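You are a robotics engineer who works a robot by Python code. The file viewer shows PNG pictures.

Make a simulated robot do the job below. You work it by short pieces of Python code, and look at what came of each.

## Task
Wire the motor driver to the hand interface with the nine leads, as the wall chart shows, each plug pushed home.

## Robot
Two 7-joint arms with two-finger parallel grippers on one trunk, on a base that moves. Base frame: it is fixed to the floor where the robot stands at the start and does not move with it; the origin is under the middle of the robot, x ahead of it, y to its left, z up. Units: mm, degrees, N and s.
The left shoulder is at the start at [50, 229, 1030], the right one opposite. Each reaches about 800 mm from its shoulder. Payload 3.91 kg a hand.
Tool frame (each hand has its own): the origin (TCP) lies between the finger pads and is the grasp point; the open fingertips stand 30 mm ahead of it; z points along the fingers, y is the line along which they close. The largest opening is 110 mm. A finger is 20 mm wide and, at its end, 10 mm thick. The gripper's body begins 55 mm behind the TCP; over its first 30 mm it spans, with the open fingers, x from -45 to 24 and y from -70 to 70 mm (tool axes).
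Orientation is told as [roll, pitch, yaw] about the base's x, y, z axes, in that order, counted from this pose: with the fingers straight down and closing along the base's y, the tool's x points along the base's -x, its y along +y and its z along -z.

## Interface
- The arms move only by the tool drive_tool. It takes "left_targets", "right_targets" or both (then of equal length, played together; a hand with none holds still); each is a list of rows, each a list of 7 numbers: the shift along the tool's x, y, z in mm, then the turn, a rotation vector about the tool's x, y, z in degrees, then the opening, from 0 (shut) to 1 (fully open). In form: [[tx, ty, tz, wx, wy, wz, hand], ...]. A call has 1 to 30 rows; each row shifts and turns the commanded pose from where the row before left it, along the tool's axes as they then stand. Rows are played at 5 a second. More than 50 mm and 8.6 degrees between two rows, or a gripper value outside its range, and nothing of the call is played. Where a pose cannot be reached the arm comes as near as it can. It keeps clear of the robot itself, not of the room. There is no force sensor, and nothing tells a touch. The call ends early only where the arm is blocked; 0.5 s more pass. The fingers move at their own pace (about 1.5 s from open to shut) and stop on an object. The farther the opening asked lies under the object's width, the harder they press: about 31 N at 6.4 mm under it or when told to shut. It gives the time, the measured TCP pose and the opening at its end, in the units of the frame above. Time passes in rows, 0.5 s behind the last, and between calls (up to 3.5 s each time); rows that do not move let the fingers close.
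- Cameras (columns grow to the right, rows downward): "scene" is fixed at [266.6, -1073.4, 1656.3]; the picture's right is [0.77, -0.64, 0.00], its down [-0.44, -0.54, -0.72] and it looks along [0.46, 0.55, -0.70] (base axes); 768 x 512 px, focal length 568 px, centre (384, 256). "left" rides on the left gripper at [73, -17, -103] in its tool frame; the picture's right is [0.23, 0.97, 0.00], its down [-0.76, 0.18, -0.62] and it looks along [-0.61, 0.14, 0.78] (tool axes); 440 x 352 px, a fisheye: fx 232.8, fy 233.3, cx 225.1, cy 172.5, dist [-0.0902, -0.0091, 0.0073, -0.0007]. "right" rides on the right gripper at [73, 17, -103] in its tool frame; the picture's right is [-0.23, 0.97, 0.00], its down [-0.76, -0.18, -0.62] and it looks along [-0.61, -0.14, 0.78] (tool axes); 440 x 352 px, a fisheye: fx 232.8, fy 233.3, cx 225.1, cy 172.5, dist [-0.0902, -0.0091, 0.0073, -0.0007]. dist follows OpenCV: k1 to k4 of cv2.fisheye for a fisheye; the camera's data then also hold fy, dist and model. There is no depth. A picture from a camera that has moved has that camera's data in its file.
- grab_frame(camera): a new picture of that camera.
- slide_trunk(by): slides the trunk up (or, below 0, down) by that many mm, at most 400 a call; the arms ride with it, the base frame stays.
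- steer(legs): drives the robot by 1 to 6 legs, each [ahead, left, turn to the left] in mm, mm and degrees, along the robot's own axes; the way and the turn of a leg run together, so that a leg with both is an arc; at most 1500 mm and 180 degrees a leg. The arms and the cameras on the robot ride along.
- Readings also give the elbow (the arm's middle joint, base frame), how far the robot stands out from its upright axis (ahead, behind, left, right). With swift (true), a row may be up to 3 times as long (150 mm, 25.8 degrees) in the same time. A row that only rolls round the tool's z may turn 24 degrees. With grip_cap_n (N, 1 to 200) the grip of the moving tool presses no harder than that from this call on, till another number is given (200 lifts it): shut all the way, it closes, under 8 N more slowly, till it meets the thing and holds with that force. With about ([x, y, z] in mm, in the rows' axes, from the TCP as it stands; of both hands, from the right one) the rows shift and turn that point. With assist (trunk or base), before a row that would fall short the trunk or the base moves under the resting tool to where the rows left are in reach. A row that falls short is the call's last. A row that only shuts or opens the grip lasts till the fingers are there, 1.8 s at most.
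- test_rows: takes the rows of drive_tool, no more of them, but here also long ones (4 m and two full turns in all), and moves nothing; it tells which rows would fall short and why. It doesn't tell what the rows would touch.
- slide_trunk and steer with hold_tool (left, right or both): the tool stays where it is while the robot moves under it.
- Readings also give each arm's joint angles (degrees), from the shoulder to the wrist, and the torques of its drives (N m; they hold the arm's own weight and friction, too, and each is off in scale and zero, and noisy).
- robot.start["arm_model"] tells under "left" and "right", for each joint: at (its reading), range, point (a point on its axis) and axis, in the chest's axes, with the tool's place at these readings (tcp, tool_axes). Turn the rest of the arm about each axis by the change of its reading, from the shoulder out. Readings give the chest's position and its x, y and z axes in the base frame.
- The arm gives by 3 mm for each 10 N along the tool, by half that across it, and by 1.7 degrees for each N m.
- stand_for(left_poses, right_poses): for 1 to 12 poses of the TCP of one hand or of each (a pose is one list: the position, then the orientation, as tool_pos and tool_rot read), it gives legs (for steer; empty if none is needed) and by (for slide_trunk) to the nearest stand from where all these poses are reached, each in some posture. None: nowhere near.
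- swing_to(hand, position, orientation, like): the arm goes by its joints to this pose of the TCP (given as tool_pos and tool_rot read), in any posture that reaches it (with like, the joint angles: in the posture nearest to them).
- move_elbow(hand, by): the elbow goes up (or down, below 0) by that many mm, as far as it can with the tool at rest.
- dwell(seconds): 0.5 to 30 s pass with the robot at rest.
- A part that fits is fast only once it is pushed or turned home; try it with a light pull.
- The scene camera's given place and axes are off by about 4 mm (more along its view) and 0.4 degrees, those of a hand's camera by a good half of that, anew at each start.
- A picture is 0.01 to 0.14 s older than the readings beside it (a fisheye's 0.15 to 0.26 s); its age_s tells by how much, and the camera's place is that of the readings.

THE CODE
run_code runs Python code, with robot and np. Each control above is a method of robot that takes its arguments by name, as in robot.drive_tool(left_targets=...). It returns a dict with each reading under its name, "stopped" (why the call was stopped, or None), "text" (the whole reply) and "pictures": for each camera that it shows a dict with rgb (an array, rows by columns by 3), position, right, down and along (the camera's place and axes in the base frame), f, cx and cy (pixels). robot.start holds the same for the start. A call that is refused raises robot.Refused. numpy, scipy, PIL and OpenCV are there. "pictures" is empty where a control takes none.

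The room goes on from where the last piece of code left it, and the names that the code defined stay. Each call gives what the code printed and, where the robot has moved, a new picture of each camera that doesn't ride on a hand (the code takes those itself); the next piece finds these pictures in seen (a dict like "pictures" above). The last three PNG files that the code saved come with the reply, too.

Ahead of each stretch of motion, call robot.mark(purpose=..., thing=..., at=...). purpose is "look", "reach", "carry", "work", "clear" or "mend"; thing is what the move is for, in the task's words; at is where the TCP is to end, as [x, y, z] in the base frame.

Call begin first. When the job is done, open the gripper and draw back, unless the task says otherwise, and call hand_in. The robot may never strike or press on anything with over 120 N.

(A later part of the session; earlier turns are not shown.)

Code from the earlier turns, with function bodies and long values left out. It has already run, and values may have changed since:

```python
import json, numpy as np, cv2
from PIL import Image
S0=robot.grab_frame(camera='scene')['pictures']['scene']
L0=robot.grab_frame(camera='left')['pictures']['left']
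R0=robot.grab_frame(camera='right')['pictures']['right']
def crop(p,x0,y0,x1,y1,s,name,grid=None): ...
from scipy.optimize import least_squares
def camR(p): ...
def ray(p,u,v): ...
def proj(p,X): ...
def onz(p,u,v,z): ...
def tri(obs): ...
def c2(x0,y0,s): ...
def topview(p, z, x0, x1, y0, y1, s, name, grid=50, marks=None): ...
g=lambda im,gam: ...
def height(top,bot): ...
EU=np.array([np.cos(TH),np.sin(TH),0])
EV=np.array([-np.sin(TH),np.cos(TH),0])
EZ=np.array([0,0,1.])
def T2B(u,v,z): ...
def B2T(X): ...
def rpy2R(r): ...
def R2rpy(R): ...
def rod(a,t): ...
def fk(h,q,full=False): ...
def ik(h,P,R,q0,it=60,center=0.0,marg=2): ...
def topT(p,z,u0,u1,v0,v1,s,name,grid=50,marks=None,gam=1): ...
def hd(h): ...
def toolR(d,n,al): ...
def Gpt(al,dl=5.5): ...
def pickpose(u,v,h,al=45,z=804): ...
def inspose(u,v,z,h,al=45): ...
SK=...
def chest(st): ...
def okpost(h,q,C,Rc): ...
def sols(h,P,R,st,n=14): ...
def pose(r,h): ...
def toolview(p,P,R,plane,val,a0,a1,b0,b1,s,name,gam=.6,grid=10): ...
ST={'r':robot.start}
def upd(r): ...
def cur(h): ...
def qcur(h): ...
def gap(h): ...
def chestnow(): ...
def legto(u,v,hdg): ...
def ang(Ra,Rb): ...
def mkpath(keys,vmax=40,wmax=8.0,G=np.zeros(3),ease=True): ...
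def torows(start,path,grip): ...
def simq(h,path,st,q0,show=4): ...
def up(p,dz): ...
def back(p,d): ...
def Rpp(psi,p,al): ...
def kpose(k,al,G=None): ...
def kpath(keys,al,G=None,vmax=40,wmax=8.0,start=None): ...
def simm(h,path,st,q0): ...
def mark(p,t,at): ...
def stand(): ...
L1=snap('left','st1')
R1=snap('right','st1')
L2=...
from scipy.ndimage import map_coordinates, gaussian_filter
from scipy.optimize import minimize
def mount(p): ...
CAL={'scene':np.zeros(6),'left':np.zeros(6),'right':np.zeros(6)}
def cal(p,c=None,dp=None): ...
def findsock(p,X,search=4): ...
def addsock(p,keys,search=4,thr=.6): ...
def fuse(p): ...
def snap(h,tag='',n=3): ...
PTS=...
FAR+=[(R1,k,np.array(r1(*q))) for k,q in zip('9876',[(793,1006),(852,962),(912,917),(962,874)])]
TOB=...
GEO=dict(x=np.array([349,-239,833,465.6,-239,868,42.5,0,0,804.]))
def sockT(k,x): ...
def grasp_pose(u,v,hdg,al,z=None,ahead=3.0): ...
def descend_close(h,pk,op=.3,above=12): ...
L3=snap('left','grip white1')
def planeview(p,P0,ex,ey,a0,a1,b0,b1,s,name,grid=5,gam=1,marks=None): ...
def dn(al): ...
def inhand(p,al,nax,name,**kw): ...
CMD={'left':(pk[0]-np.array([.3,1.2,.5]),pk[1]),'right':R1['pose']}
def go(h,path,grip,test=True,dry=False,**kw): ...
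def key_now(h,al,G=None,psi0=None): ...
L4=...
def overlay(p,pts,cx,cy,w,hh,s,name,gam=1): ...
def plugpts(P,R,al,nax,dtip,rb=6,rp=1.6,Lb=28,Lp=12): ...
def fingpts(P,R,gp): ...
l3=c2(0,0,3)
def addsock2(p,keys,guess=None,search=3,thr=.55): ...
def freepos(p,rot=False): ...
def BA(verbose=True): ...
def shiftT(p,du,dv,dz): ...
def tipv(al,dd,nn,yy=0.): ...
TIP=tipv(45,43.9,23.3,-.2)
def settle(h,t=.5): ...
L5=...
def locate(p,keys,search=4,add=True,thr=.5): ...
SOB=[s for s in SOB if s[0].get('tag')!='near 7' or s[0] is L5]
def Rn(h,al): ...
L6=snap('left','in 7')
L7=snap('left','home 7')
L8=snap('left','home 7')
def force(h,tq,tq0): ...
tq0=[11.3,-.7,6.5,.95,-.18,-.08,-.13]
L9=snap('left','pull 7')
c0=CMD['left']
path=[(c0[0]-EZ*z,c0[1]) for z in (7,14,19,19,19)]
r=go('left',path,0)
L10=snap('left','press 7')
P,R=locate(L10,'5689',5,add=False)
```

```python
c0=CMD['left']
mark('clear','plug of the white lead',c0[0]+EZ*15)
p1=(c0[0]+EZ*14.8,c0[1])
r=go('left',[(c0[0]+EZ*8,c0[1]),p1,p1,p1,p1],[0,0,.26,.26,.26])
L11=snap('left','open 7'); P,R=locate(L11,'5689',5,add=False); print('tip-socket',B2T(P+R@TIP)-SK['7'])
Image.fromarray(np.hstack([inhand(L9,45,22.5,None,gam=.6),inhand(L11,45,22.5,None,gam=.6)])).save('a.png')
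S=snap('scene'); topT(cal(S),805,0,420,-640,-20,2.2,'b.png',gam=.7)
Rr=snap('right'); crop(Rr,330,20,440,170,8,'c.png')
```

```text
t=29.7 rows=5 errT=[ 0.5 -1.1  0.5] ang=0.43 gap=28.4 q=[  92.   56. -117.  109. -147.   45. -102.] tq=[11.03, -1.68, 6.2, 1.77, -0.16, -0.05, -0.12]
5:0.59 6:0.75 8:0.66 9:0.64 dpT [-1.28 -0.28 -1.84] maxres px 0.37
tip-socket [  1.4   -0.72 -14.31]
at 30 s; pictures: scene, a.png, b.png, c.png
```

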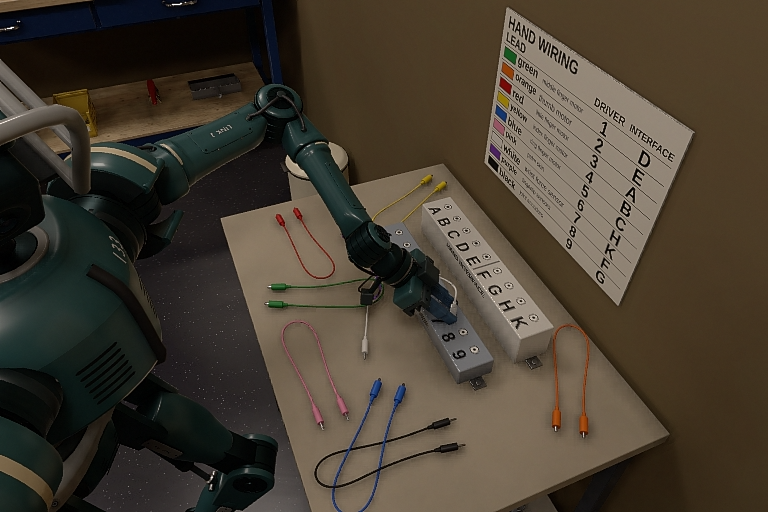

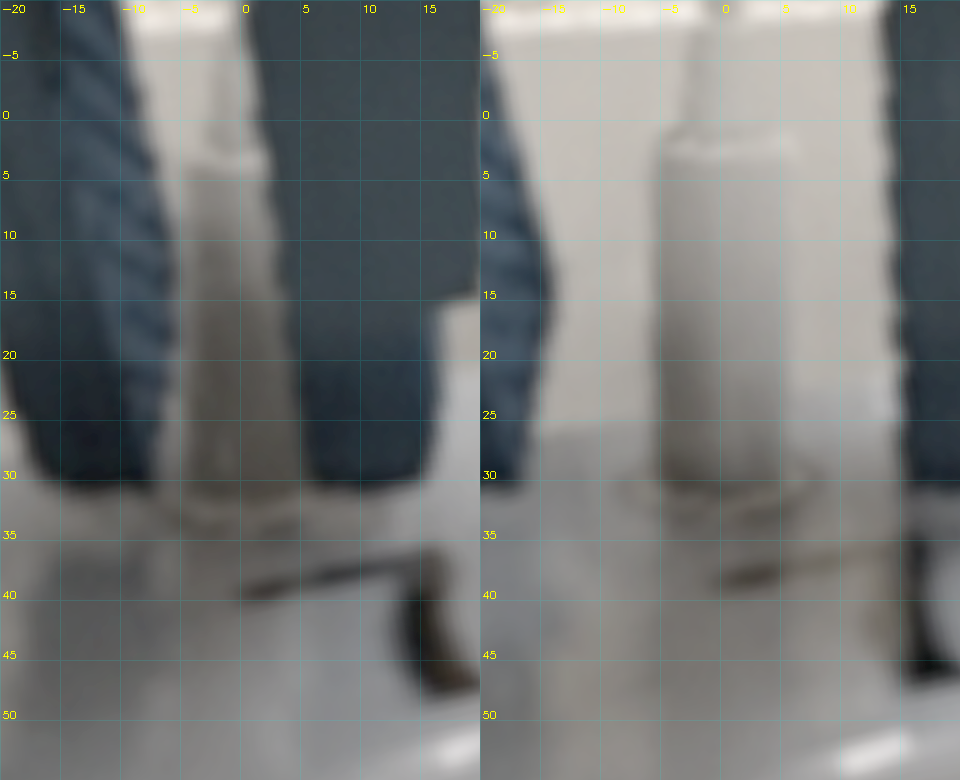

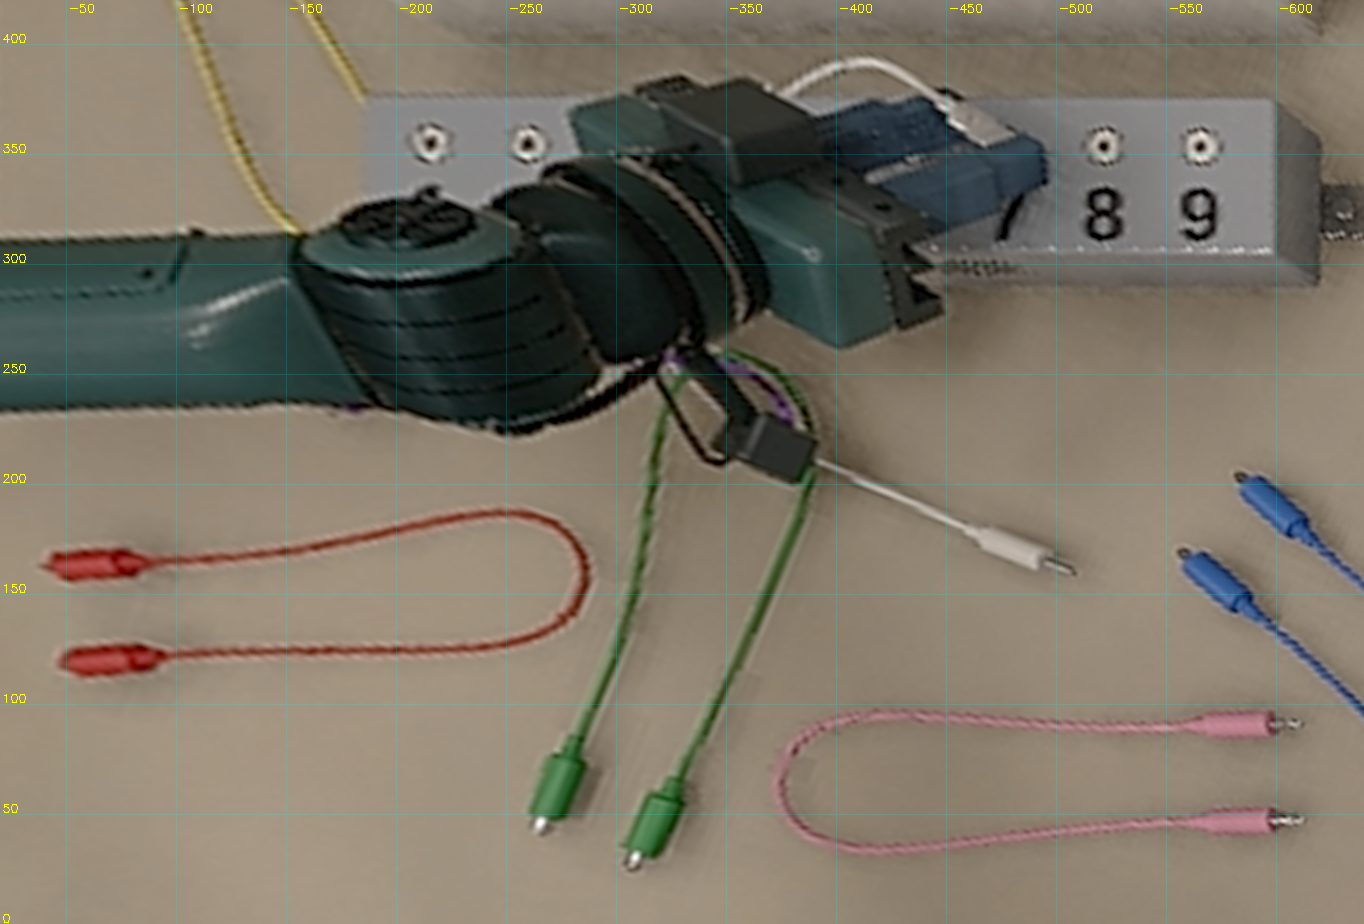

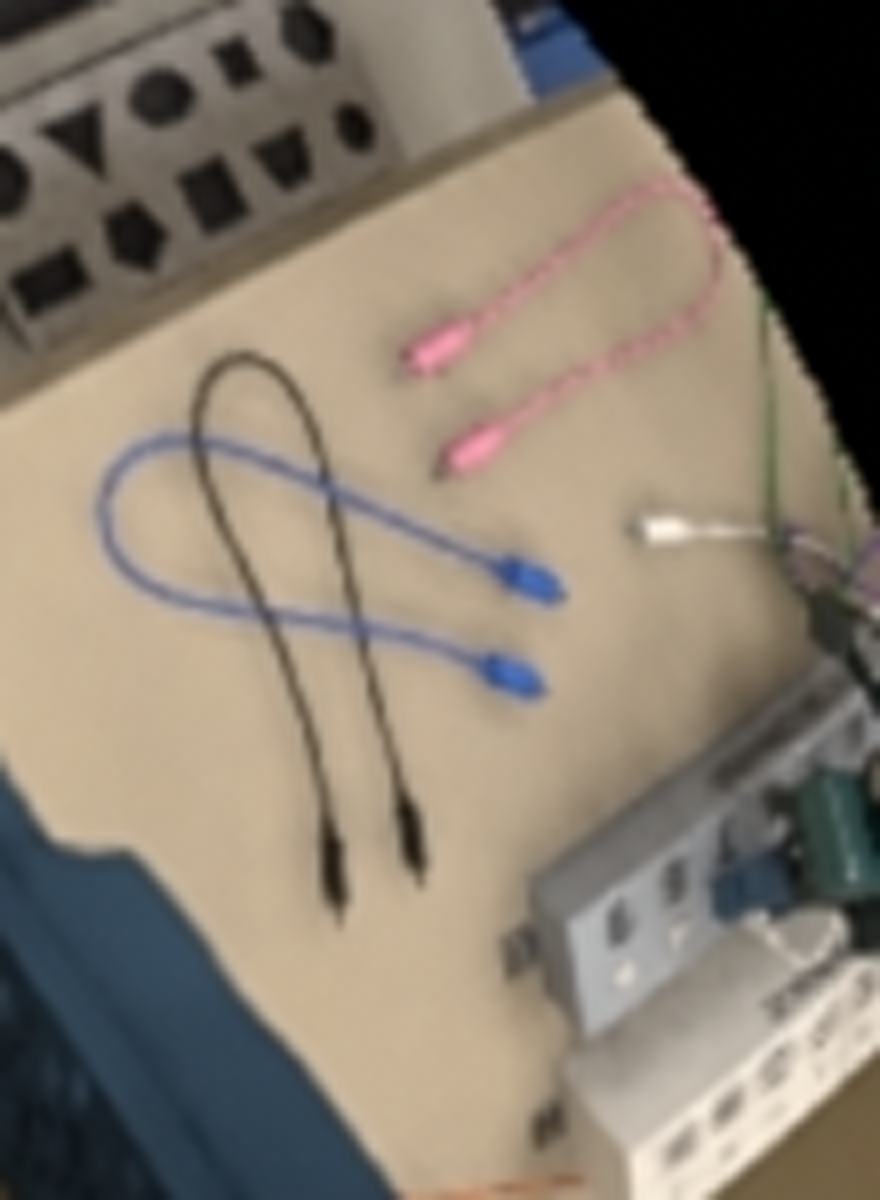

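```python
def hold(path,n=2): return list(path)+[path[-1]]*n
al=45
k0=key_now('left',al,psi0=-210); print(np.round(k0,1))
bk=-np.array([np.cos(np.radians(-30)),np.sin(np.radians(-30))])
keys=[k0,(k0[0]+25*bk[0],k0[1]+25*bk[1],k0[2]+35,k0[3],90),(250,-475,945,-175,55),(171,-477,905,-115,3),(171,-477,866,-112,0)]
path=kpath(keys,al); print(simm('left',path,stand(),qcur('left')))
mark('reach','second plug of the white lead',grasp_pose(170,-480,-112,45,806)[0])
r=go('left',hold(path),.28)
if r:
    L12=snap('left','pre white2'); crop(L12,0,0,440,230,3,'a.png',20); S=snap('scene')
```

```text
[ 341.2 -499.7  853.9 -210.    90. ]
{'m': 20, 'e': np.float64(0.0), 'ok': True, 'jump': 11, 'q': array([ 67.,  72., -83., 109., -60.,  54., -67.])}
t=34.2 rows=22 errT=[-0.8  0.8  0.1] ang=0.25 gap=30.8 q=[  83.   71. -102.  109.  -54.   49.  -71.] tq=[9.22, 0.18, 6.16, 1.4, 0.51, -0.09, -0.15]
at 34 s; pictures: scene, a.png
```

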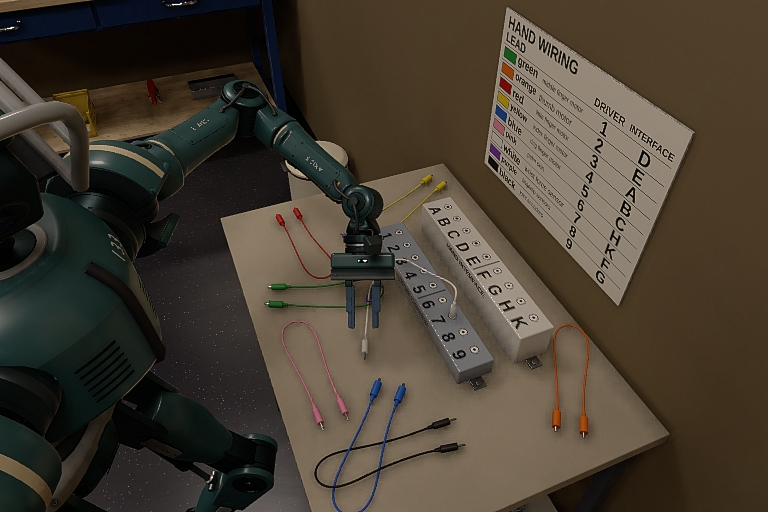

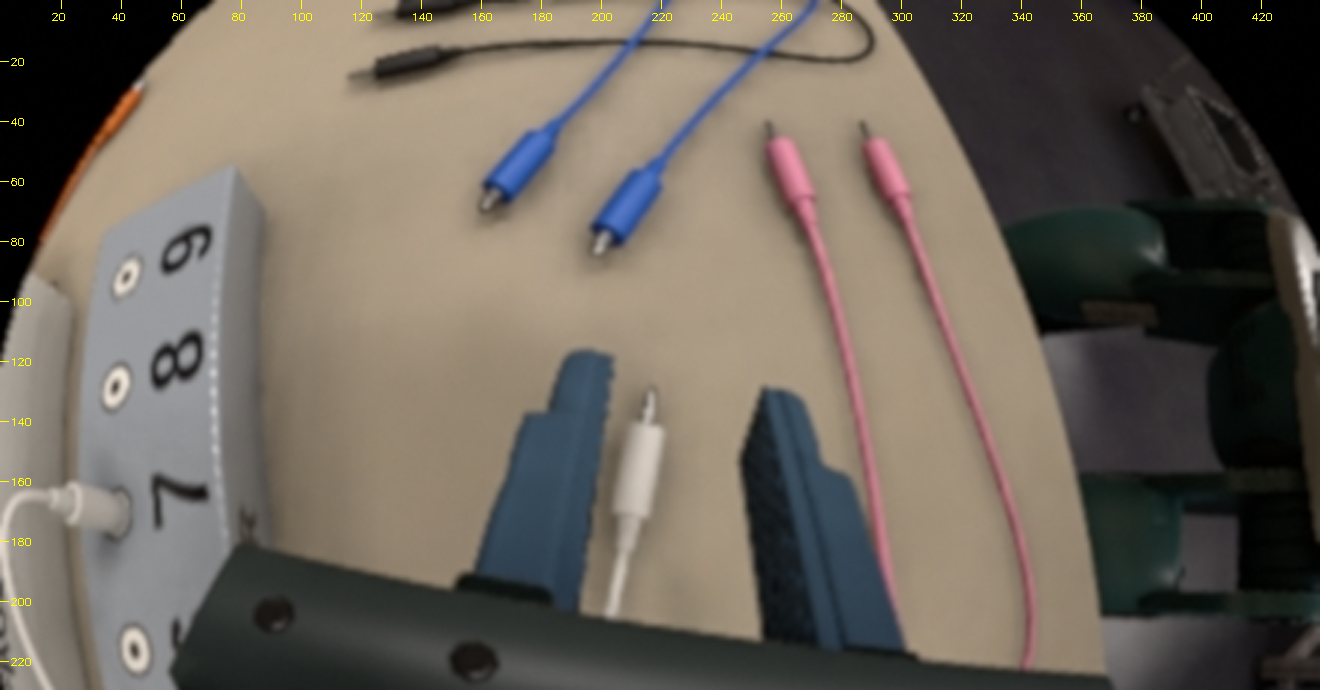

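```python
locate(L12,'689',5)
PTS['b1'].append((L12,l3(628,205))); PTS['b2'].append((L12,l3(520,165))); PTS['p1'].append((L12,l3(886,171))); PTS['p2'].append((L12,l3(790,171))); PTS['k1'].append((L12,l3(407,63)))
for p,tag in ((L6,'in'),(L9,'pull'),(L11,'open')): locate(p,'5689',5)
BA()
P,R=L3['pose']; print('corner z at grip',(P+L3['dp'][:3]+R@np.array([-10,0,30]))[2])
def cald(p): return cal(p,dp=p.get('dp'))
zz=GEO['x'][9]
topT(cald(L12),zz,130,220,-530,-430,9,'a.png',grid=10)
ims=[topT(cald(p),zz,20,220,-640,-540,3.5,None,grid=10,marks=[GEO['pts'][k] for k in('b1','b2','p1','p2')]) for p in (L12,L3,L2,L1)]
Image.fromarray(np.hstack(ims)).save('b.png')
```

```text
6:0.83 8:0.83 9:0.85 dpT [ 0.5   0.11 -0.2 ] maxres px 0.09
5:0.68 6:0.81 8:0.73 9:0.69 dpT [-1.72  0.41 -1.77] maxres px 0.23
5:0.65 6:0.78 8:0.69 9:0.62 dpT [-1.9   0.09 -1.93] maxres px 0.21
5:0.59 6:0.75 8:0.66 9:0.64 dpT [-1.24 -0.28 -1.84] maxres px 0.34
sock left hover 7 5 [1.23 1.4 ]
sock left hover 7 6 [0.41 0.99]
sock left hover 7 7 [-0.13  0.93]
sock left hover 7 8 [-0.66  0.72]
sock left hover 7 9 [-0.84  0.8 ]
pt b1 left pre white2 [-0.47  1.51]
tool scene (10, 21.85, 30) [0.04 0.06]
tool scene (10, -21.85, 30) [-0.25 -0.39]
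tool left (10, -16.85, 30) [2.   1.56]
tool left (10, 16.85, 30) [-0.31  0.11]
tool left (-10, 16.85, 30) [-0.65  1.79]
scene [-2.73  3.49  0.58 -0.03 -0.11  0.36] +- [3.09 2.58 2.25 0.13 0.16 0.13]
left [-1.6  -1.77  2.16 -0.1   0.21  0.28] +- [0.33 0.47 0.52 0.07 0.07 0.06]
right [ 1.12 -0.25  4.57 -0.19 -0.13 -0.25] +- [1.73 1.81 1.77 0.17 0.15 0.11]
geo [ 340.4  -248.57  837.36  455.42 -248.66  871.86   42.     -0.25   -0.2   802.5 ] +- [0.72 0.72 0.56 1.47 1.66 1.74 0.12 0.09 0.12 0.7 ]
[('pre white1', array([ 0.3, -0.8,  1.1])), ('hover 7', array([ 0.7, -0.1,  3. ])), ('grip white1', array([-0.1,  0.6, -0.9])), ('near 7', array([ 0.1,  0. , -0.8])), ('pre white2', array([ 0.4,  0.2, -0.2])), ('in 7', array([-0.4,  0.5, -1. ])), ('pull 7', array([-0.7,  0.2, -1.1])), ('open 7', array([-0.4, -0.2, -0.9])), ('st1', array([ 0.2, -0.1,  0.1])), ('st1', array([-0., -0., -0.])), (None, array([-0.,  0., -0.])), (None, array([ 0. ,  0.1, -0.1]))]
corner z at grip 799.6202853016348
at 34 s; pictures: a.png, b.png
```

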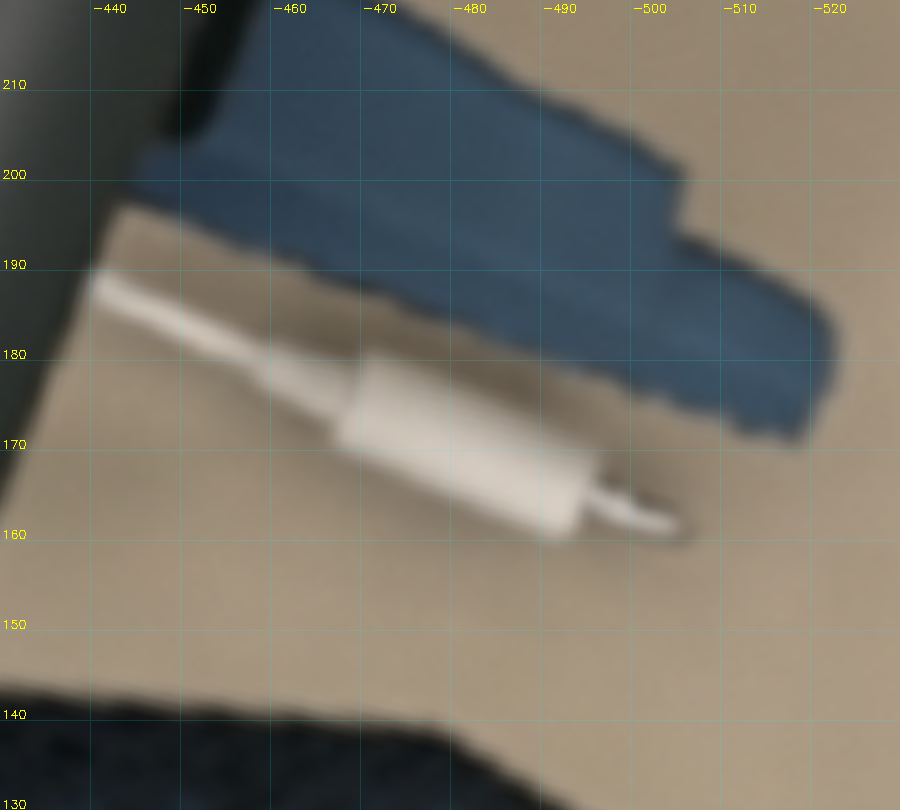

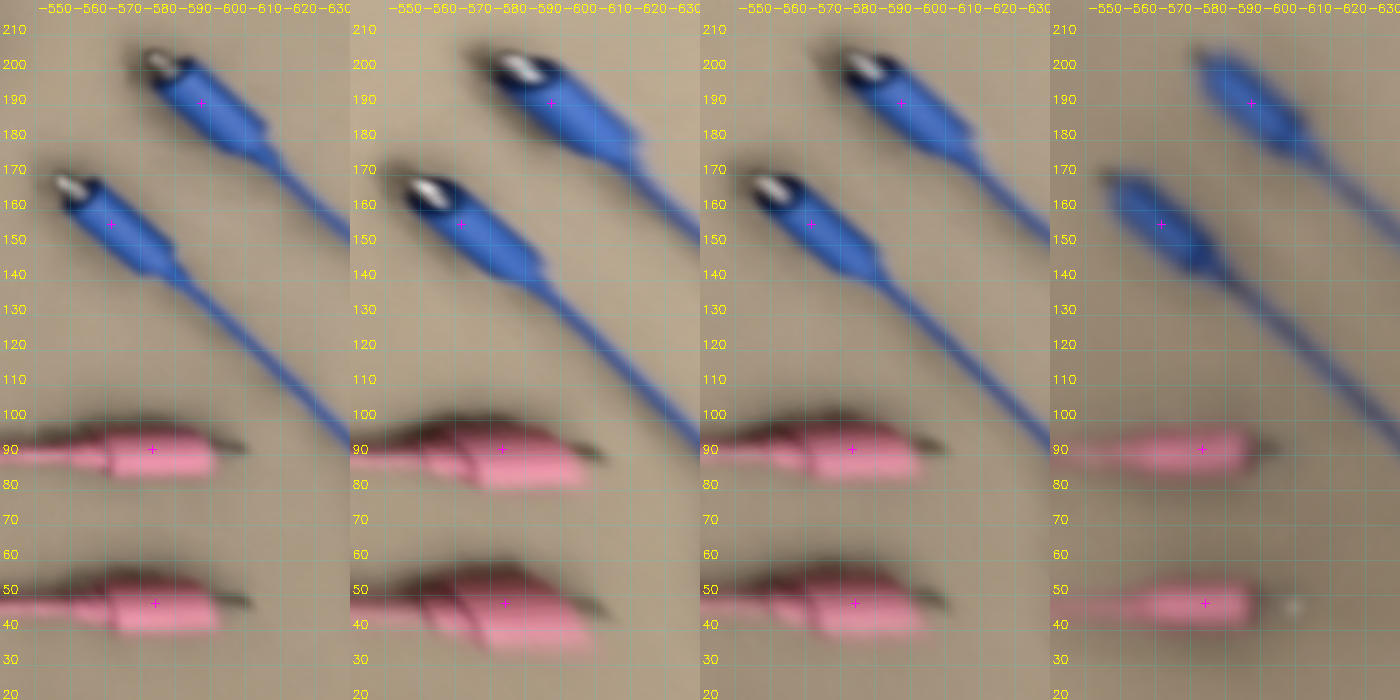

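```python
SOB=[s for s in SOB if s[0] is not L4 and s[0] is not L2]
PTS={'p2t':[(L12,proj(cald(L12),T2B(91.5,-601,zz))),(L3,proj(cald(L3),T2B(88.2,-603.5,zz))),(L1,proj(cald(L1),T2B(91.5,-595.8,zz)))],
     'p1t':[(L12,proj(cald(L12),T2B(47.5,-602.5,zz))),(L3,proj(cald(L3),T2B(44,-605,zz)))],
     **{k:[o for o in PTS[k] if o[0] in [] or any(o[0] is q for q in (S0,R0,L0,L1,R1))] for k in ('g1','g2','w1','k1','k2','o1','o2')}}
GEO['pts']['p2t']=np.array([91,-598,806.]); GEO['pts']['p1t']=np.array([47,-598,806.])
import re
src_=None
def BA(verbose=False):
    pics=[]; 
    for p in [o[0] for o in SOB+FAR]+[o[0] for v in PTS.values() for o in v]:
        if p['cam']!='scene' and not any(p is q for q in pics): pics.append(p)
    idx={id(p):i for i,p in enumerate(pics)}
    names=list(PTS); X0=[GEO['pts'][n] for n in names]; thick=np.array([n[0] in 'gbo' for n in names])
    sig=np.array([[p.get('sig',.7)]*3+[.05]*3 for p in pics])
    x0=np.r_[CAL['scene'],CAL['left'],CAL['right'],GEO['x'],np.zeros(6*len(pics)),np.ravel(X0)]
    grp={}
    for lst,sg in((SOB,.2),(FAR,.8)):
        for p,k,uv in lst: grp.setdefault(id(p),(p,[]))[1].append((k,uv,sg if p['cam']!='scene' else .25))
    def res(x,rep=False):
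        c=dict(scene=x[0:6],left=x[6:12],right=x[12:18]); G=x[18:28]; dp=x[28:28+6*len(pics)].reshape(-1,6); X=x[28+6*len(pics):].reshape(-1,3)
        cache={}
        def cam(p):
            if id(p) not in cache: cache[id(p)]=cal(p,c[p['cam']],dp[idx[id(p)]] if id(p) in idx else None)
            return cache[id(p)]
        r=[c['scene']/[4,4,6,.4,.4,.4],c['left']/[2.3,2.3,2.3,.25,.25,.25],c['right']/[2.3,2.3,2.3,.25,.25,.25],(dp/sig).ravel(),[(G[7]-G[8])/.1,(G[9]-806)/.5,(G[6]-42)/.1]]
        SX={k:T2B(*sockT(k,G)) for k in SK}
        for p,ob in grp.values():
            e=proj(cam(p),np.array([SX[o[0]] for o in ob]))-np.array([o[1] for o in ob]); sg=np.array([o[2] for o in ob])[:,None]; r.append((e/sg).ravel())
            if rep:
                for o,e_ in zip(ob,e):
                    if np.abs(e_).max()>2.5*o[2]: print('sock',p['cam'],p.get('tag'),o[0],e_)
        for n,x_,tk in zip(names,X,thick):
            r.append([(x_[2]-G[9]-1.3*tk)/.5]); B=T2B(*x_)
            for p,uv in PTS[n]:
                e=proj(cam(p),B)-uv; r.append(e/1.2)
                if rep and np.abs(e).max()>2: print('pt',n,p['cam'],p.get('tag'),e)
        for p,h,pt,uv,sg in TOB:
            P,R=p['pose'] if p['cam']==h else p['poses'][h]
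            e=proj(cal(p,c[p['cam']]),P+R@np.array(pt))-uv; r.append(e/sg)
            if rep and verbose: print('tool',p['cam'],pt,e)
        return np.concatenate(r)
    s=least_squares(res,x0,loss='soft_l1',f_scale=2,max_nfev=10); x=s.x; res(x,True)
    sd=np.sqrt(np.diag(np.linalg.inv(s.jac.T@s.jac)))
    for i,k in enumerate(('scene','left','right')): CAL[k]=x[6*i:6*i+6]; print(k,CAL[k],'+-',sd[6*i:6*i+6])
    GEO['x']=x[18:28]; print('geo',GEO['x'],'+-',sd[18:28])
    for k in SK: SK[k]=tuple(sockT(k,GEO['x']))
    GEO['pts'].update(dict(zip(names,x[28+6*len(pics):].reshape(-1,3))))
    for p,d in zip(pics,x[28:28+6*len(pics)].reshape(-1,6)): p['dp']=d
    print(' '.join(f"{p.get('tag')}{p['dp'][:3].round(1)}" for p in pics[-10:]))
BA(True)
P,R=L3['pose']; print('corner z at grip',(P+L3['dp'][:3]+R@np.array([-10,0,30]))[2])
topT(cald(L12),806,140,210,-520,-440,11,'a.png',grid=5)
```

```text
tool scene (10, 21.85, 30) [0.06 0.84]
tool scene (10, -21.85, 30) [-0.24  0.36]
tool left (10, -16.85, 30) [2.18 0.83]
tool left (10, 16.85, 30) [-0.43 -0.69]
tool left (-10, 16.85, 30) [-0.7   0.89]
scene [-2.9   2.86  0.71  0.01 -0.1   0.41] +- [3.46 3.27 2.62 0.16 0.17 0.17]
left [-1.62 -1.16  1.39 -0.12  0.19  0.3 ] +- [0.34 0.44 0.48 0.09 0.09 0.06]
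right [ 0.69  0.2   3.17 -0.14 -0.05 -0.13] +- [1.93 1.89 2.47 0.19 0.17 0.16]
geo [ 340.6  -248.15  838.99  455.4  -248.67  873.99   42.05   -0.32   -0.3   805.28] +- [0.71 0.59 0.44 1.36 1.63 1.82 0.09 0.11 0.13 0.61]
grip white1[ 0.2  0.  -0.4] near 7[ 0.5 -0.2 -0.1] pre white2[ 0.  -0.   0.3] in 7[-0.3  0.4 -0.1] pull 7[-0.6  0.2 -0.2] open 7[-0.1 -0.4 -0.1] st1[ 0.4 -0.   0.2] st1[-0.1 -0.1 -0.1] None[0.1 0.1 0.1] None[-0.   0.2 -0.1]
corner z at grip 800.136810970086
at 34 s; pictures: a.png
```

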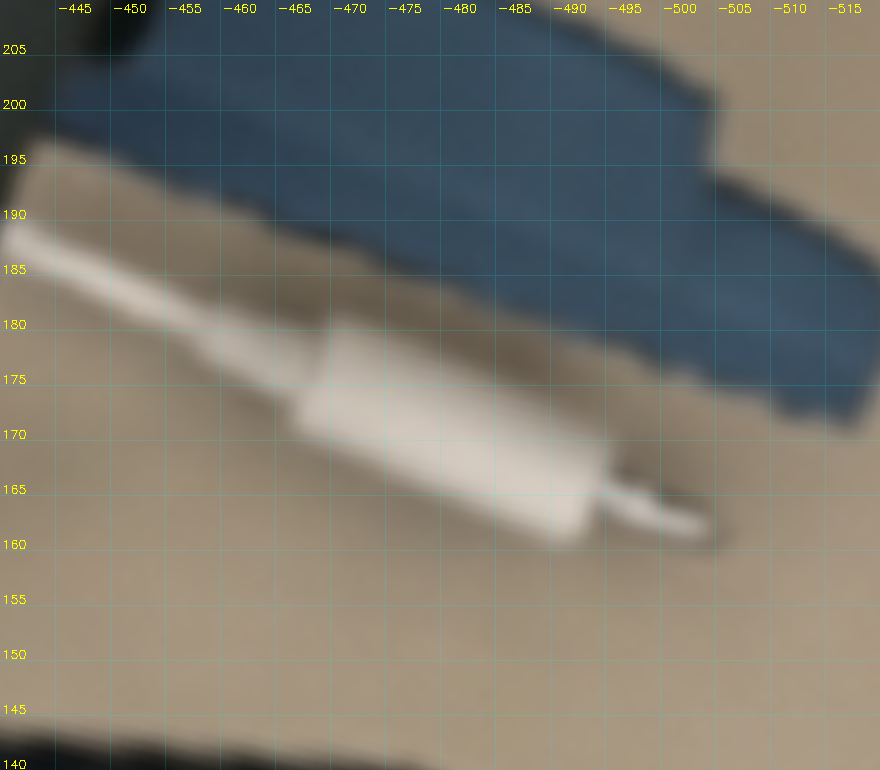

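```python
ZT=800.0
THIN=dict(rb=5.5,Lp=14,Lb=26); THICK=dict(rb=7.0,Lp=14,Lb=26)
def cornern(al): a=np.radians(al); return 10*np.cos(a)+30*np.sin(a)
def corner2d(al): a=np.radians(al); return 10*np.sin(a)+30*np.cos(a)
HOLD={}
def grasp(h,pic,tip,hdg,al,kind,op=.28,clear=3.0,thing=''):
    dt=corner2d(al)+clear+kind['Lp']; nax=cornern(al)-kind['rb']
    R=toolR(hd(hdg),-EZ,al); P=T2B(tip[0],tip[1],ZT+kind['rb']-.4)-R@tipv(al,dt,nax)
    off=pic['pose'][0]+pic.get('dp',np.zeros(6))[:3]-CMD[h][0]
    Roff=pic['pose'][1]@CMD[h][1].T
    pk=(P-off,Roff.T@R)
    mark('reach',thing,P)
    path=mkpath([CMD[h],up(pk,14),pk],vmax=22,wmax=5); n_=len(path)
    r=go(h,path+[pk,pk,pk],[op]*(n_+1)+[0,0])
    if r is None: return None
    p=snap(h,'grip'); P,R=p['pose']; cz=(P+R@np.array([-10,0,30]))[2]
    HOLD[h]=dict(al=al,kind=kind,d=dt,n=nax+np.clip(cz-ZT-.3,0,3),y=0.,pic=p); print('corner z',cz.round(2),'chest',r['chest axes'][2])
    inhand(p,al,HOLD[h]['n'],'a.png'); return r
r=grasp('left',L12,(161,-506.3),-112.8,45,THIN,thing='second plug of the white lead')
st=stand()
for ph in (-60,-45,-30,-10,15):
    k0=key_now('left',45,tipv(45,45,22.8)); s=SK['K']
    keys=[k0,(k0[0]+3,k0[1]-10,k0[2]+35,k0[3]-3,8),(290,-590,915,-160,60),(s[0],s[1],s[2]+35,ph-180,90),(s[0],s[1],s[2]+8,ph-180,90)]
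    path=kpath(keys,45,tipv(45,45,22.8)); print(ph,simm('left',path,st,qcur('left'))); go('left',path,0,dry=True)
```

```text
t=36.3 rows=7 errT=[-0.9 -0.2  1. ] ang=0.29 gap=10.9 q=[  77.   67. -105.  103.  -52.   44.  -80.] tq=[8.07, 0.89, 4.88, 1.7, 0.17, -0.36, -0.13]
corner z 800.81 chest [-0.0005, 0.0003, 1.0]
-60 {'m': 2, 'e': np.float64(40.0), 'ok': True, 'jump': 16, 'q': array([  90.,   44.,  -96.,   74.,  -98.,   40., -170.])}
TEST: left hand would fall short: row 21, 22 (row 21: joint 7 at its end (1 is at the shoulder); short by 8.0 mm and 3.0 degrees; another posture of the arm reaches the last pose; with assist the robot looks for a place from which the rows are in reach)
-45 {'m': 10, 'e': np.float64(0.0), 'ok': True, 'jump': 14, 'q': array([  88.,   40., -100.,   71., -101.,   35., -161.])}
test ok 21
-30 {'m': 28, 'e': np.float64(0.0), 'ok': True, 'jump': 10, 'q': array([  90.,   37., -103.,   75., -121.,   42., -130.])}
test ok 19
-10 {'m': 28, 'e': np.float64(0.0), 'ok': True, 'jump': 10, 'q': array([  92.,   29., -106.,   73., -129.,   57., -104.])}
test ok 17
15 {'m': 28, 'e': np.float64(0.0), 'ok': True, 'jump': 10, 'q': array([  92.,   16., -111.,   57., -124.,   72.,  -86.])}
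test ok 16
at 36 s; pictures: scene, a.png
```

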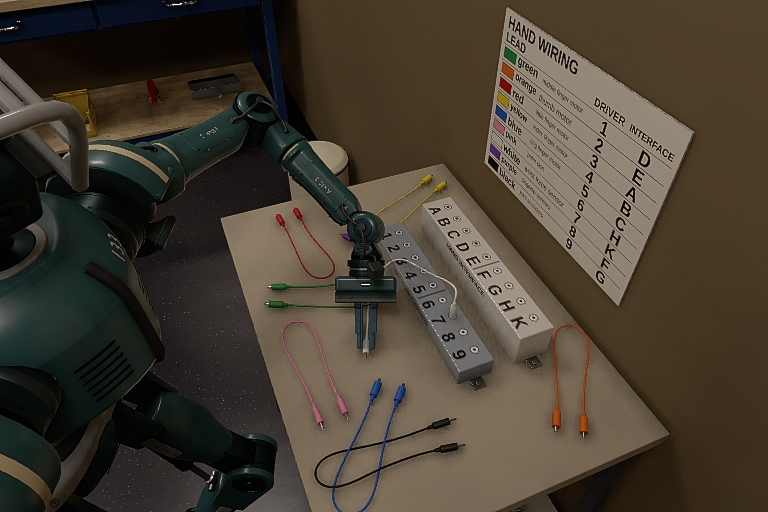

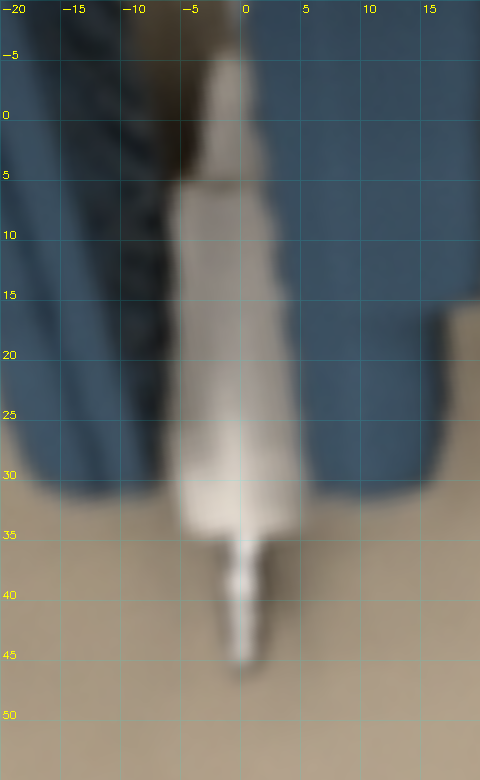

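```python
def TIPof(h): H=HOLD[h]; return tipv(H['al'],H['d'],H['n'],H['y'])
def carry(h,sock,mids,ph,dirn=-1,hover=7,thing='',lift=None,dry=False,psi0=None,over=30,vmax=40):
    H=HOLD[h]; T=TIPof(h); k0=key_now(h,H['al'],T,psi0); s=SK[sock]; pe=ph+180*dirn
    lift=lift or (0,0,35)
    keys=[k0,(k0[0]+lift[0],k0[1]+lift[1],k0[2]+lift[2],k0[3]+.03*(pe-k0[3]),k0[4]+6)]+list(mids)+[(s[0],s[1],s[2]+over,pe,90),(s[0],s[1],s[2]+hover,pe,90)]
    path=kpath(keys,H['al'],T,vmax=vmax)
    if dry: print(simm(h,path,stand(),qcur(h))); return go(h,path,0,dry=True)
    mark('carry',thing,path[-1][0]); return go(h,hold(path),0)
def measure(h,sock,keys,add=True,search=5):
    H=HOLD[h]; p=snap(h,'hover '+sock); P,R=locate(p,keys,search,add=add); H['hov']=p
    print('tip-socket',B2T(P+R@TIPof(h))-SK[sock]); d_,n_=dn(H['al'])
    X=R.T@(T2B(*SK[sock])-P); o=R.T@(cald(p)['position']-P); X2=o+(X-o)*(H['n']-o@n_)/((X-o)@n_)
    inhand(p,H['al'],H['n'],'a.png',gam=.75,marks=[(-H['y'],H['d']),(-X2[1],X2@d_)]); crop(p,0,0,440,230,3,'b.png')
    return p
HOLD['left'].update(d=46.3,n=23.0,y=-.2)
r=carry('left','K',[(290,-595,915,-155,60)],-8,hover=12,thing='second plug of the white lead',lift=(3,-10,35))
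if r: p=measure('left','K','FGHK',add=False)
```

```text
t=40.4 rows=19 errT=[ 1.1 -1.4  0. ] ang=0.55 gap=10.8 q=[ 103.   24. -125.   72. -119.   50.  -96.] tq=[17.33, -0.98, 5.38, -1.02, -0.37, 0.07, -0.09]
F:0.15 G:0.38 H:0.37 K:0.36 dpT [0. 0. 0.] maxres px None
tip-socket [ 1.15 -0.62 11.61]
at 40 s; pictures: scene, a.png, b.png
```

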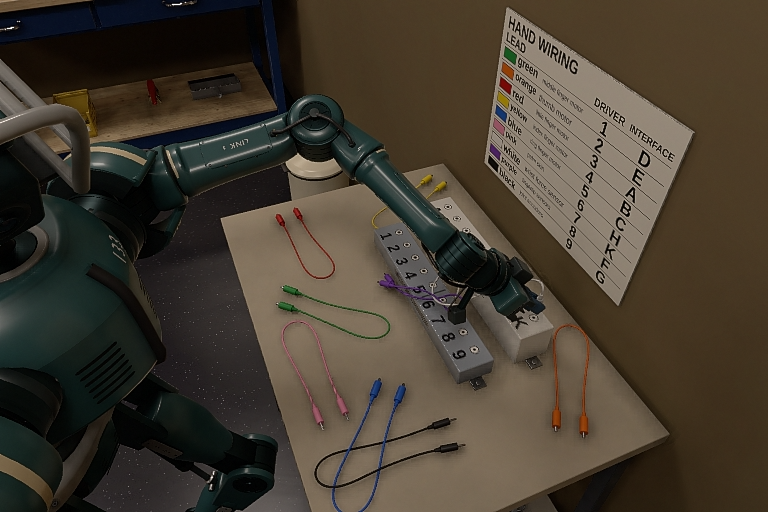

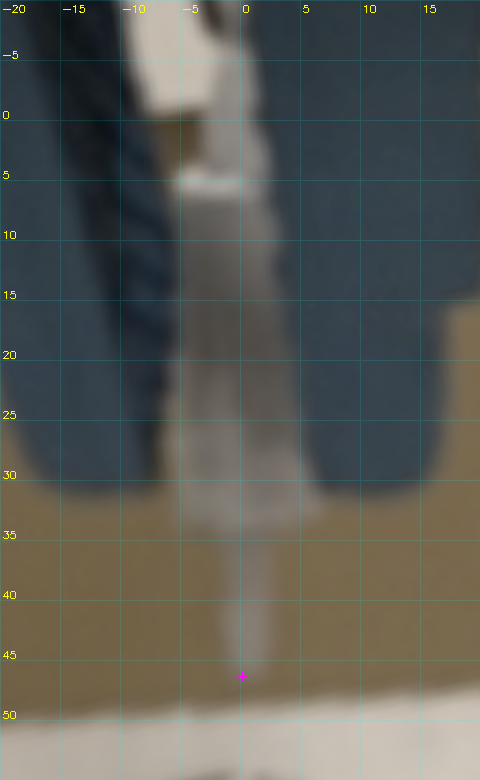

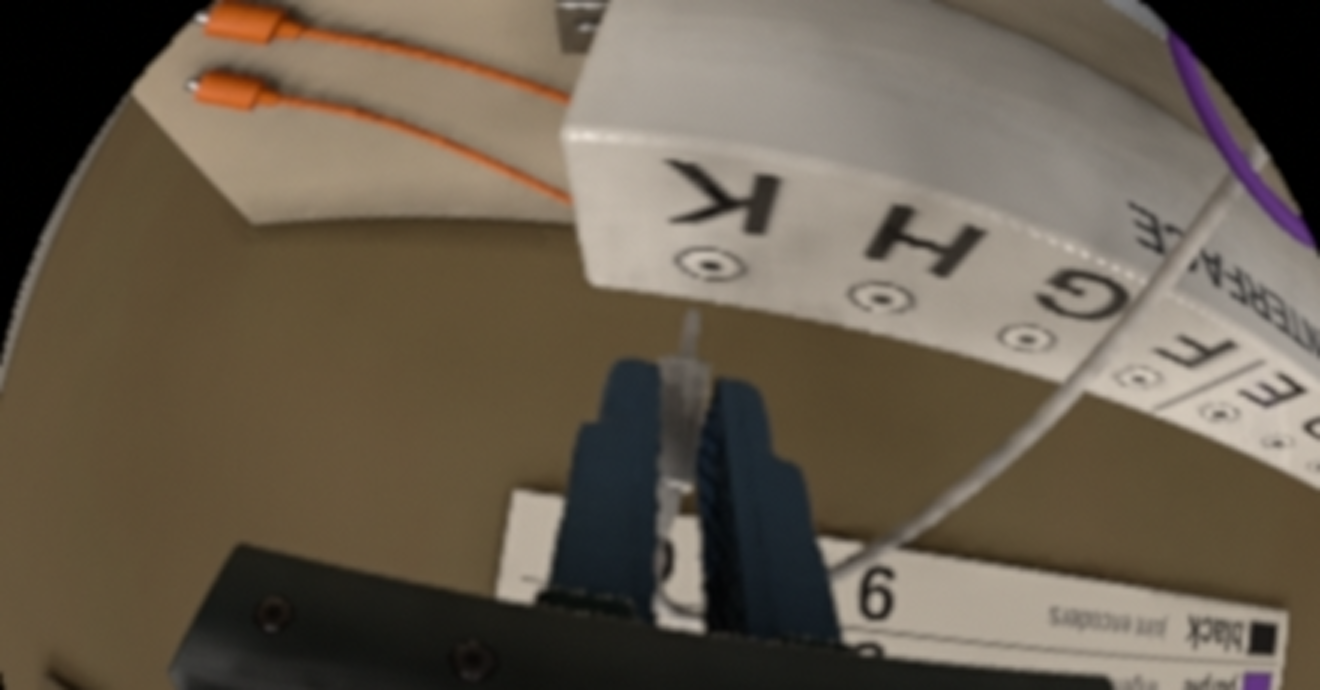

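```python
def templ(k,rr_,sig):
    rh=3.2 if k in '12345ABCDE' else 2.1
    if k in '123456789': T=((rr_>rh)&(rr_<7.2))*1.-.45*((rr_>=7.2)&(rr_<8.6))-.9*(rr_<=rh)
    else: T=.15*((rr_>rh)&(rr_<7.2))-.7*((rr_>=7.2)&(rr_<8.6))-1.*(rr_<=rh)
    return gaussian_filter(T,sig)
def findsock(p,X,search=4,k='1'):
    q=cal(p); gray=p['rgb'].astype(float).mean(2)
    a=np.arange(-11,11.1,.5); U,V=np.meshgrid(a,a); rr_=np.hypot(U,V); m=rr_<=11
    def patch(o): 
        uv=proj(q,X+(U[m]+o[0])[...,None]*EU+(V[m]+o[1])[...,None]*EV); return map_coordinates(gray,[uv[...,1],uv[...,0]],order=3,mode='nearest',prefilter=False)
    B=np.stack([np.ones(m.sum()),U[m],V[m]],1); Bp=np.linalg.pinv(B); det=lambda x:x-B@(Bp@x)
    T=det(templ(k,rr_,1.8)[m]); T/=np.linalg.norm(T)
    def ncc(o):
        x=det(patch(o)); return x@T/(np.linalg.norm(x)+1e-9)
    cand=[(ncc((i,j)),i,j) for i in np.arange(-search,search+.1,1) for j in np.arange(-search,search+.1,1)]; b=max(cand)
    r=minimize(lambda o:-ncc(o),b[1:],method='Nelder-Mead',options=dict(xatol=.02,fatol=1e-4,initial_simplex=np.array(b[1:])+np.array([[0,0],[.5,0],[0,.5]])))
    return proj(q,X+r.x[0]*EU+r.x[1]*EV),-r.fun,r.x
def locate(p,keys,search=4,add=True,thr=.55,prior=None):
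    gray=p['rgb'].astype(float).mean(2); a=np.arange(-10.5,10.6,.75); U,V=np.meshgrid(a,a); rr_=np.hypot(U,V); m=rr_<=10.5
    T=np.array([templ(k,rr_,1.3)[m] for k in keys]); T-=T.mean(1,keepdims=True); T/=np.linalg.norm(T,axis=1,keepdims=True)
    XX=np.array([T2B(*SK[k])+U[m][:,None]*EU+V[m][:,None]*EV for k in keys]); q=cal(p); Rc=camR(q); best=(-9,None)
    for i in np.arange(-search,search+.1,.6):
        for j in np.arange(-search,search+.1,.6):
            o=Rc[:,0]*i+Rc[:,1]*j; uv=proj(q,XX-o); x=map_coordinates(gray,[uv[...,1],uv[...,0]],order=1,mode='nearest'); x=x-x.mean(1,keepdims=True)
            s_=np.clip((x*T).sum(1)/(np.linalg.norm(x,axis=1)+1e-9),0,1); s_=(s_**2).sum()
            if s_>best[0]: best=(s_,o)
    ob=[];txt=[]
    for k in keys:
        X=T2B(*SK[k]); X=onz(q,*proj(q,X-best[1]),X[2]); uv,sc_,o=findsock(p,X,2,k); txt.append(f'{k}:{sc_:.2f}')
        if sc_>thr: ob.append((k,uv))
    f=lambda x:np.concatenate([(proj(cal(p,dp=np.r_[x,0,0,0]),T2B(*SK[k]))-uv)/.15 for k,uv in ob]+[x/(prior or (.7 if add else 3))])
    s=least_squares(f,np.zeros(3),loss='soft_l1',f_scale=2); p['dp']=np.r_[s.x,0,0,0]; p['ob']=ob
    print(' '.join(txt),'dpT',np.array([s.x@EU,s.x@EV,s.x[2]]),'maxres px',(np.abs(s.fun[:-3]).max()*.15).round(2) if ob else None)
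    if add: SOB.extend([(p,k,uv) for k,uv in ob]); p['sig']=.5
    return p['pose'][0]+s.x,p['pose'][1]
p=HOLD['left']['hov']; locate(p,'EFGHK',5,add=True,prior=3); BA()
P,R=p['pose']; P=P+p['dp'][:3]; print('tip-socket',B2T(P+R@TIPof('left'))-SK['K'])
topT(cald(p),SK['K'][2],420,490,-620,-400,6,'a.png',grid=10,marks=[SK[k] for k in 'EFGHK'])
S=snap('scene'); crop(S,360,250,480,340,10,'b.png')
```

```text
E:0.66 F:0.59 G:0.78 H:0.82 K:0.86 dpT [ 0.13 -1.05  0.14] maxres px 0.23
scene [-3.24  1.89  1.6  -0.03 -0.11  0.35] +- [3.33 3.05 2.27 0.15 0.17 0.14]
left [-1.54 -0.83  1.19 -0.07  0.22  0.24] +- [0.34 0.43 0.45 0.08 0.08 0.06]
right [ 0.3   0.63  1.29 -0.13 -0.08 -0.15] +- [1.91 1.9  2.11 0.19 0.16 0.16]
geo [ 339.89 -248.12  839.33  454.73 -248.2   874.04   41.99   -0.25   -0.23  806.19] +- [0.62 0.55 0.41 0.84 0.76 0.64 0.08 0.1  0.11 0.48]
near 7[ 0.6 -0.2 -0.1] pre white2[-0.1 -0.1  0.3] in 7[-0.3  0.5 -0. ] pull 7[-0.5  0.2 -0.2] open 7[-0.1 -0.3 -0. ] hover K[ 0.1 -0.3  0. ] st1[ 0.6 -0.   0.2] st1[-0.1 -0.1 -0.1] None[0.1 0.1 0.1] None[-0.1  0.1 -0.1]
tip-socket [ 1.53 -1.79 11.6 ]
at 40 s; pictures: a.png, b.png
```

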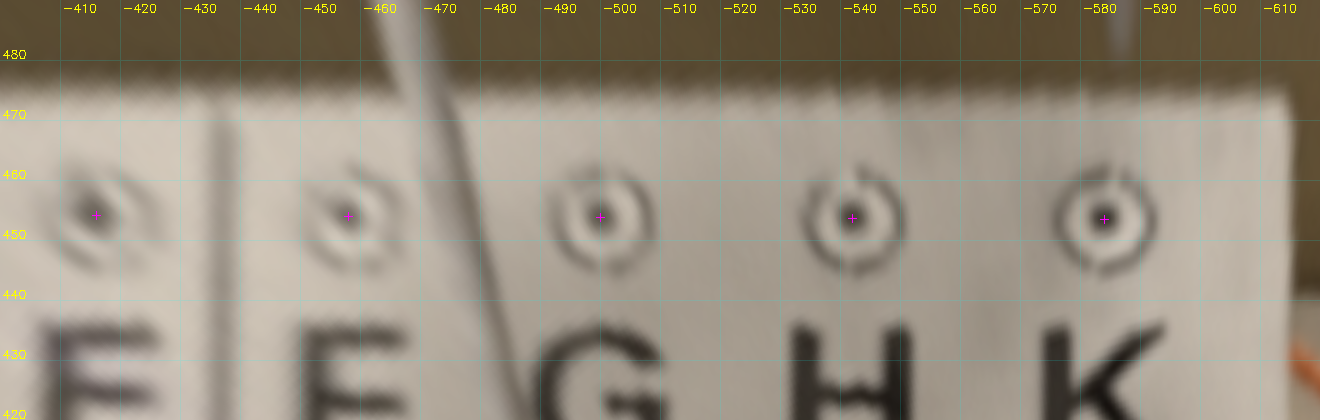

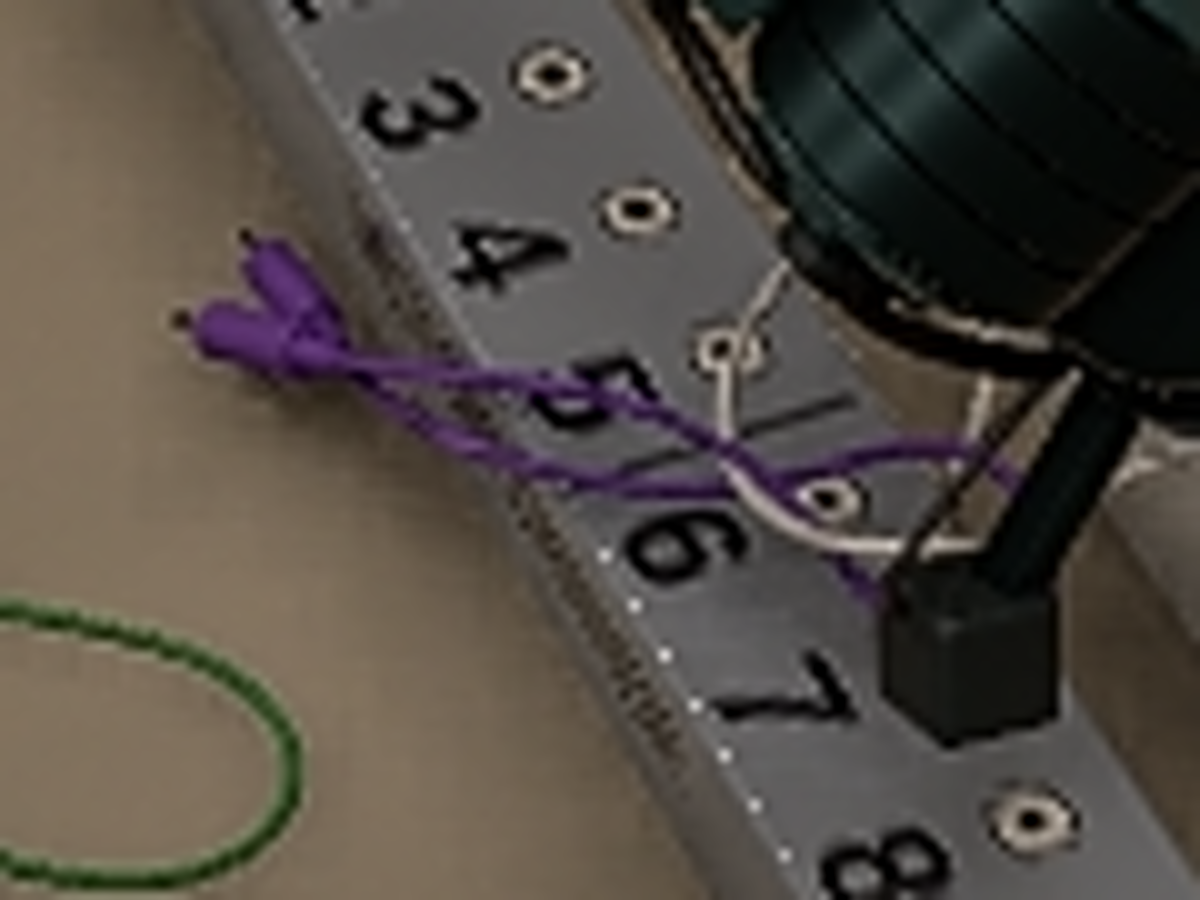

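```python
def sock_in_tool(p,k,al):
    P,R=p['pose']; X=R.T@(T2B(*SK[k])-P-p['dp'][:3]); d_,n_=dn(al); return np.array([X@d_,X@n_,X[1]]).round(2)
for p_ in (L5,L6,L9): print(p_['tag'],sock_in_tool(p_,'7',45))
def enter(h,sock,keys,thing,depth=5,bias=(0,0)):
    H=HOLD[h]; p=H['hov']; P,R=p['pose']; tip=B2T(P+p['dp'][:3]+R@TIPof(h)); e=np.array(SK[sock])-tip; e[:2]+=bias
    c0=CMD[h]; H['tq0']=ST['r'][h+'_joint torques']; H['ch0']=np.array(ST['r']['chest axes'][2][:2]); H['e0']=P+p['dp'][:3]-c0[0]
    zs=[e[2]+3.0] if e[2]>-9 else [e[2]/2,e[2]+2.5]
    path=[shiftT(c0,e[0],e[1],z) for z in zs+[e[2]+.8,e[2]-depth/2+.4,e[2]-depth]]
    mark('work',thing,shiftT(c0,e[0],e[1],e[2]-13)[0])
    r=go(h,hold(path),0,test=False); return check(h,sock,keys)
def check(h,sock,keys,name='a.png'):
    H=HOLD[h]; p=snap(h,'in '+sock); P,R=locate(p,keys,2.4,add=False,prior=1); H['last']=p
    e=B2T(P+R@TIPof(h))-SK[sock]; H['e']=e; df=P-CMD[h][0]-H['e0']; H['defl']=df
    print('tip-socket',e,'deflT',np.array([df@EU,df@EV,df[2]]).round(1),'F',force(h,ST['r'][h+'_joint torques'],H['tq0']).round(1),'chest',(np.array(ST['r']['chest axes'][2][:2])-H['ch0'])*1e4,'sock(d,n,y)',sock_in_tool(p,sock,H['al']))
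    inhand(p,H['al'],H['n'],name,gam=.7); return p
p=enter('left','K','FGH','second plug of the white lead')
```

```text
near 7 [42.58 22.2  -0.69]
in 7 [36.83 22.54 -0.5 ]
pull 7 [30.22 21.63 -0.39]
t=41.8 rows=7 errT=[-0.5 -2.   3.9] ang=0.83 gap=10.8 q=[ 101.   24. -126.   73. -121.   50.  -93.] tq=[13.49, -1.34, 4.01, 0.36, 0.21, 0.11, -0.07]
F:0.56 G:0.56 H:0.71 dpT [-0.1   0.31 -0.65] maxres px 0.07
tip-socket [-1.02  0.06 -1.45] deflT [-1.4  0.2  3.3] F [0.5 0.3 5.2] chest [-4.  2.] sock(d,n,y) [44.87 24.04 -0.11]
at 42 s; pictures: scene, a.png
```

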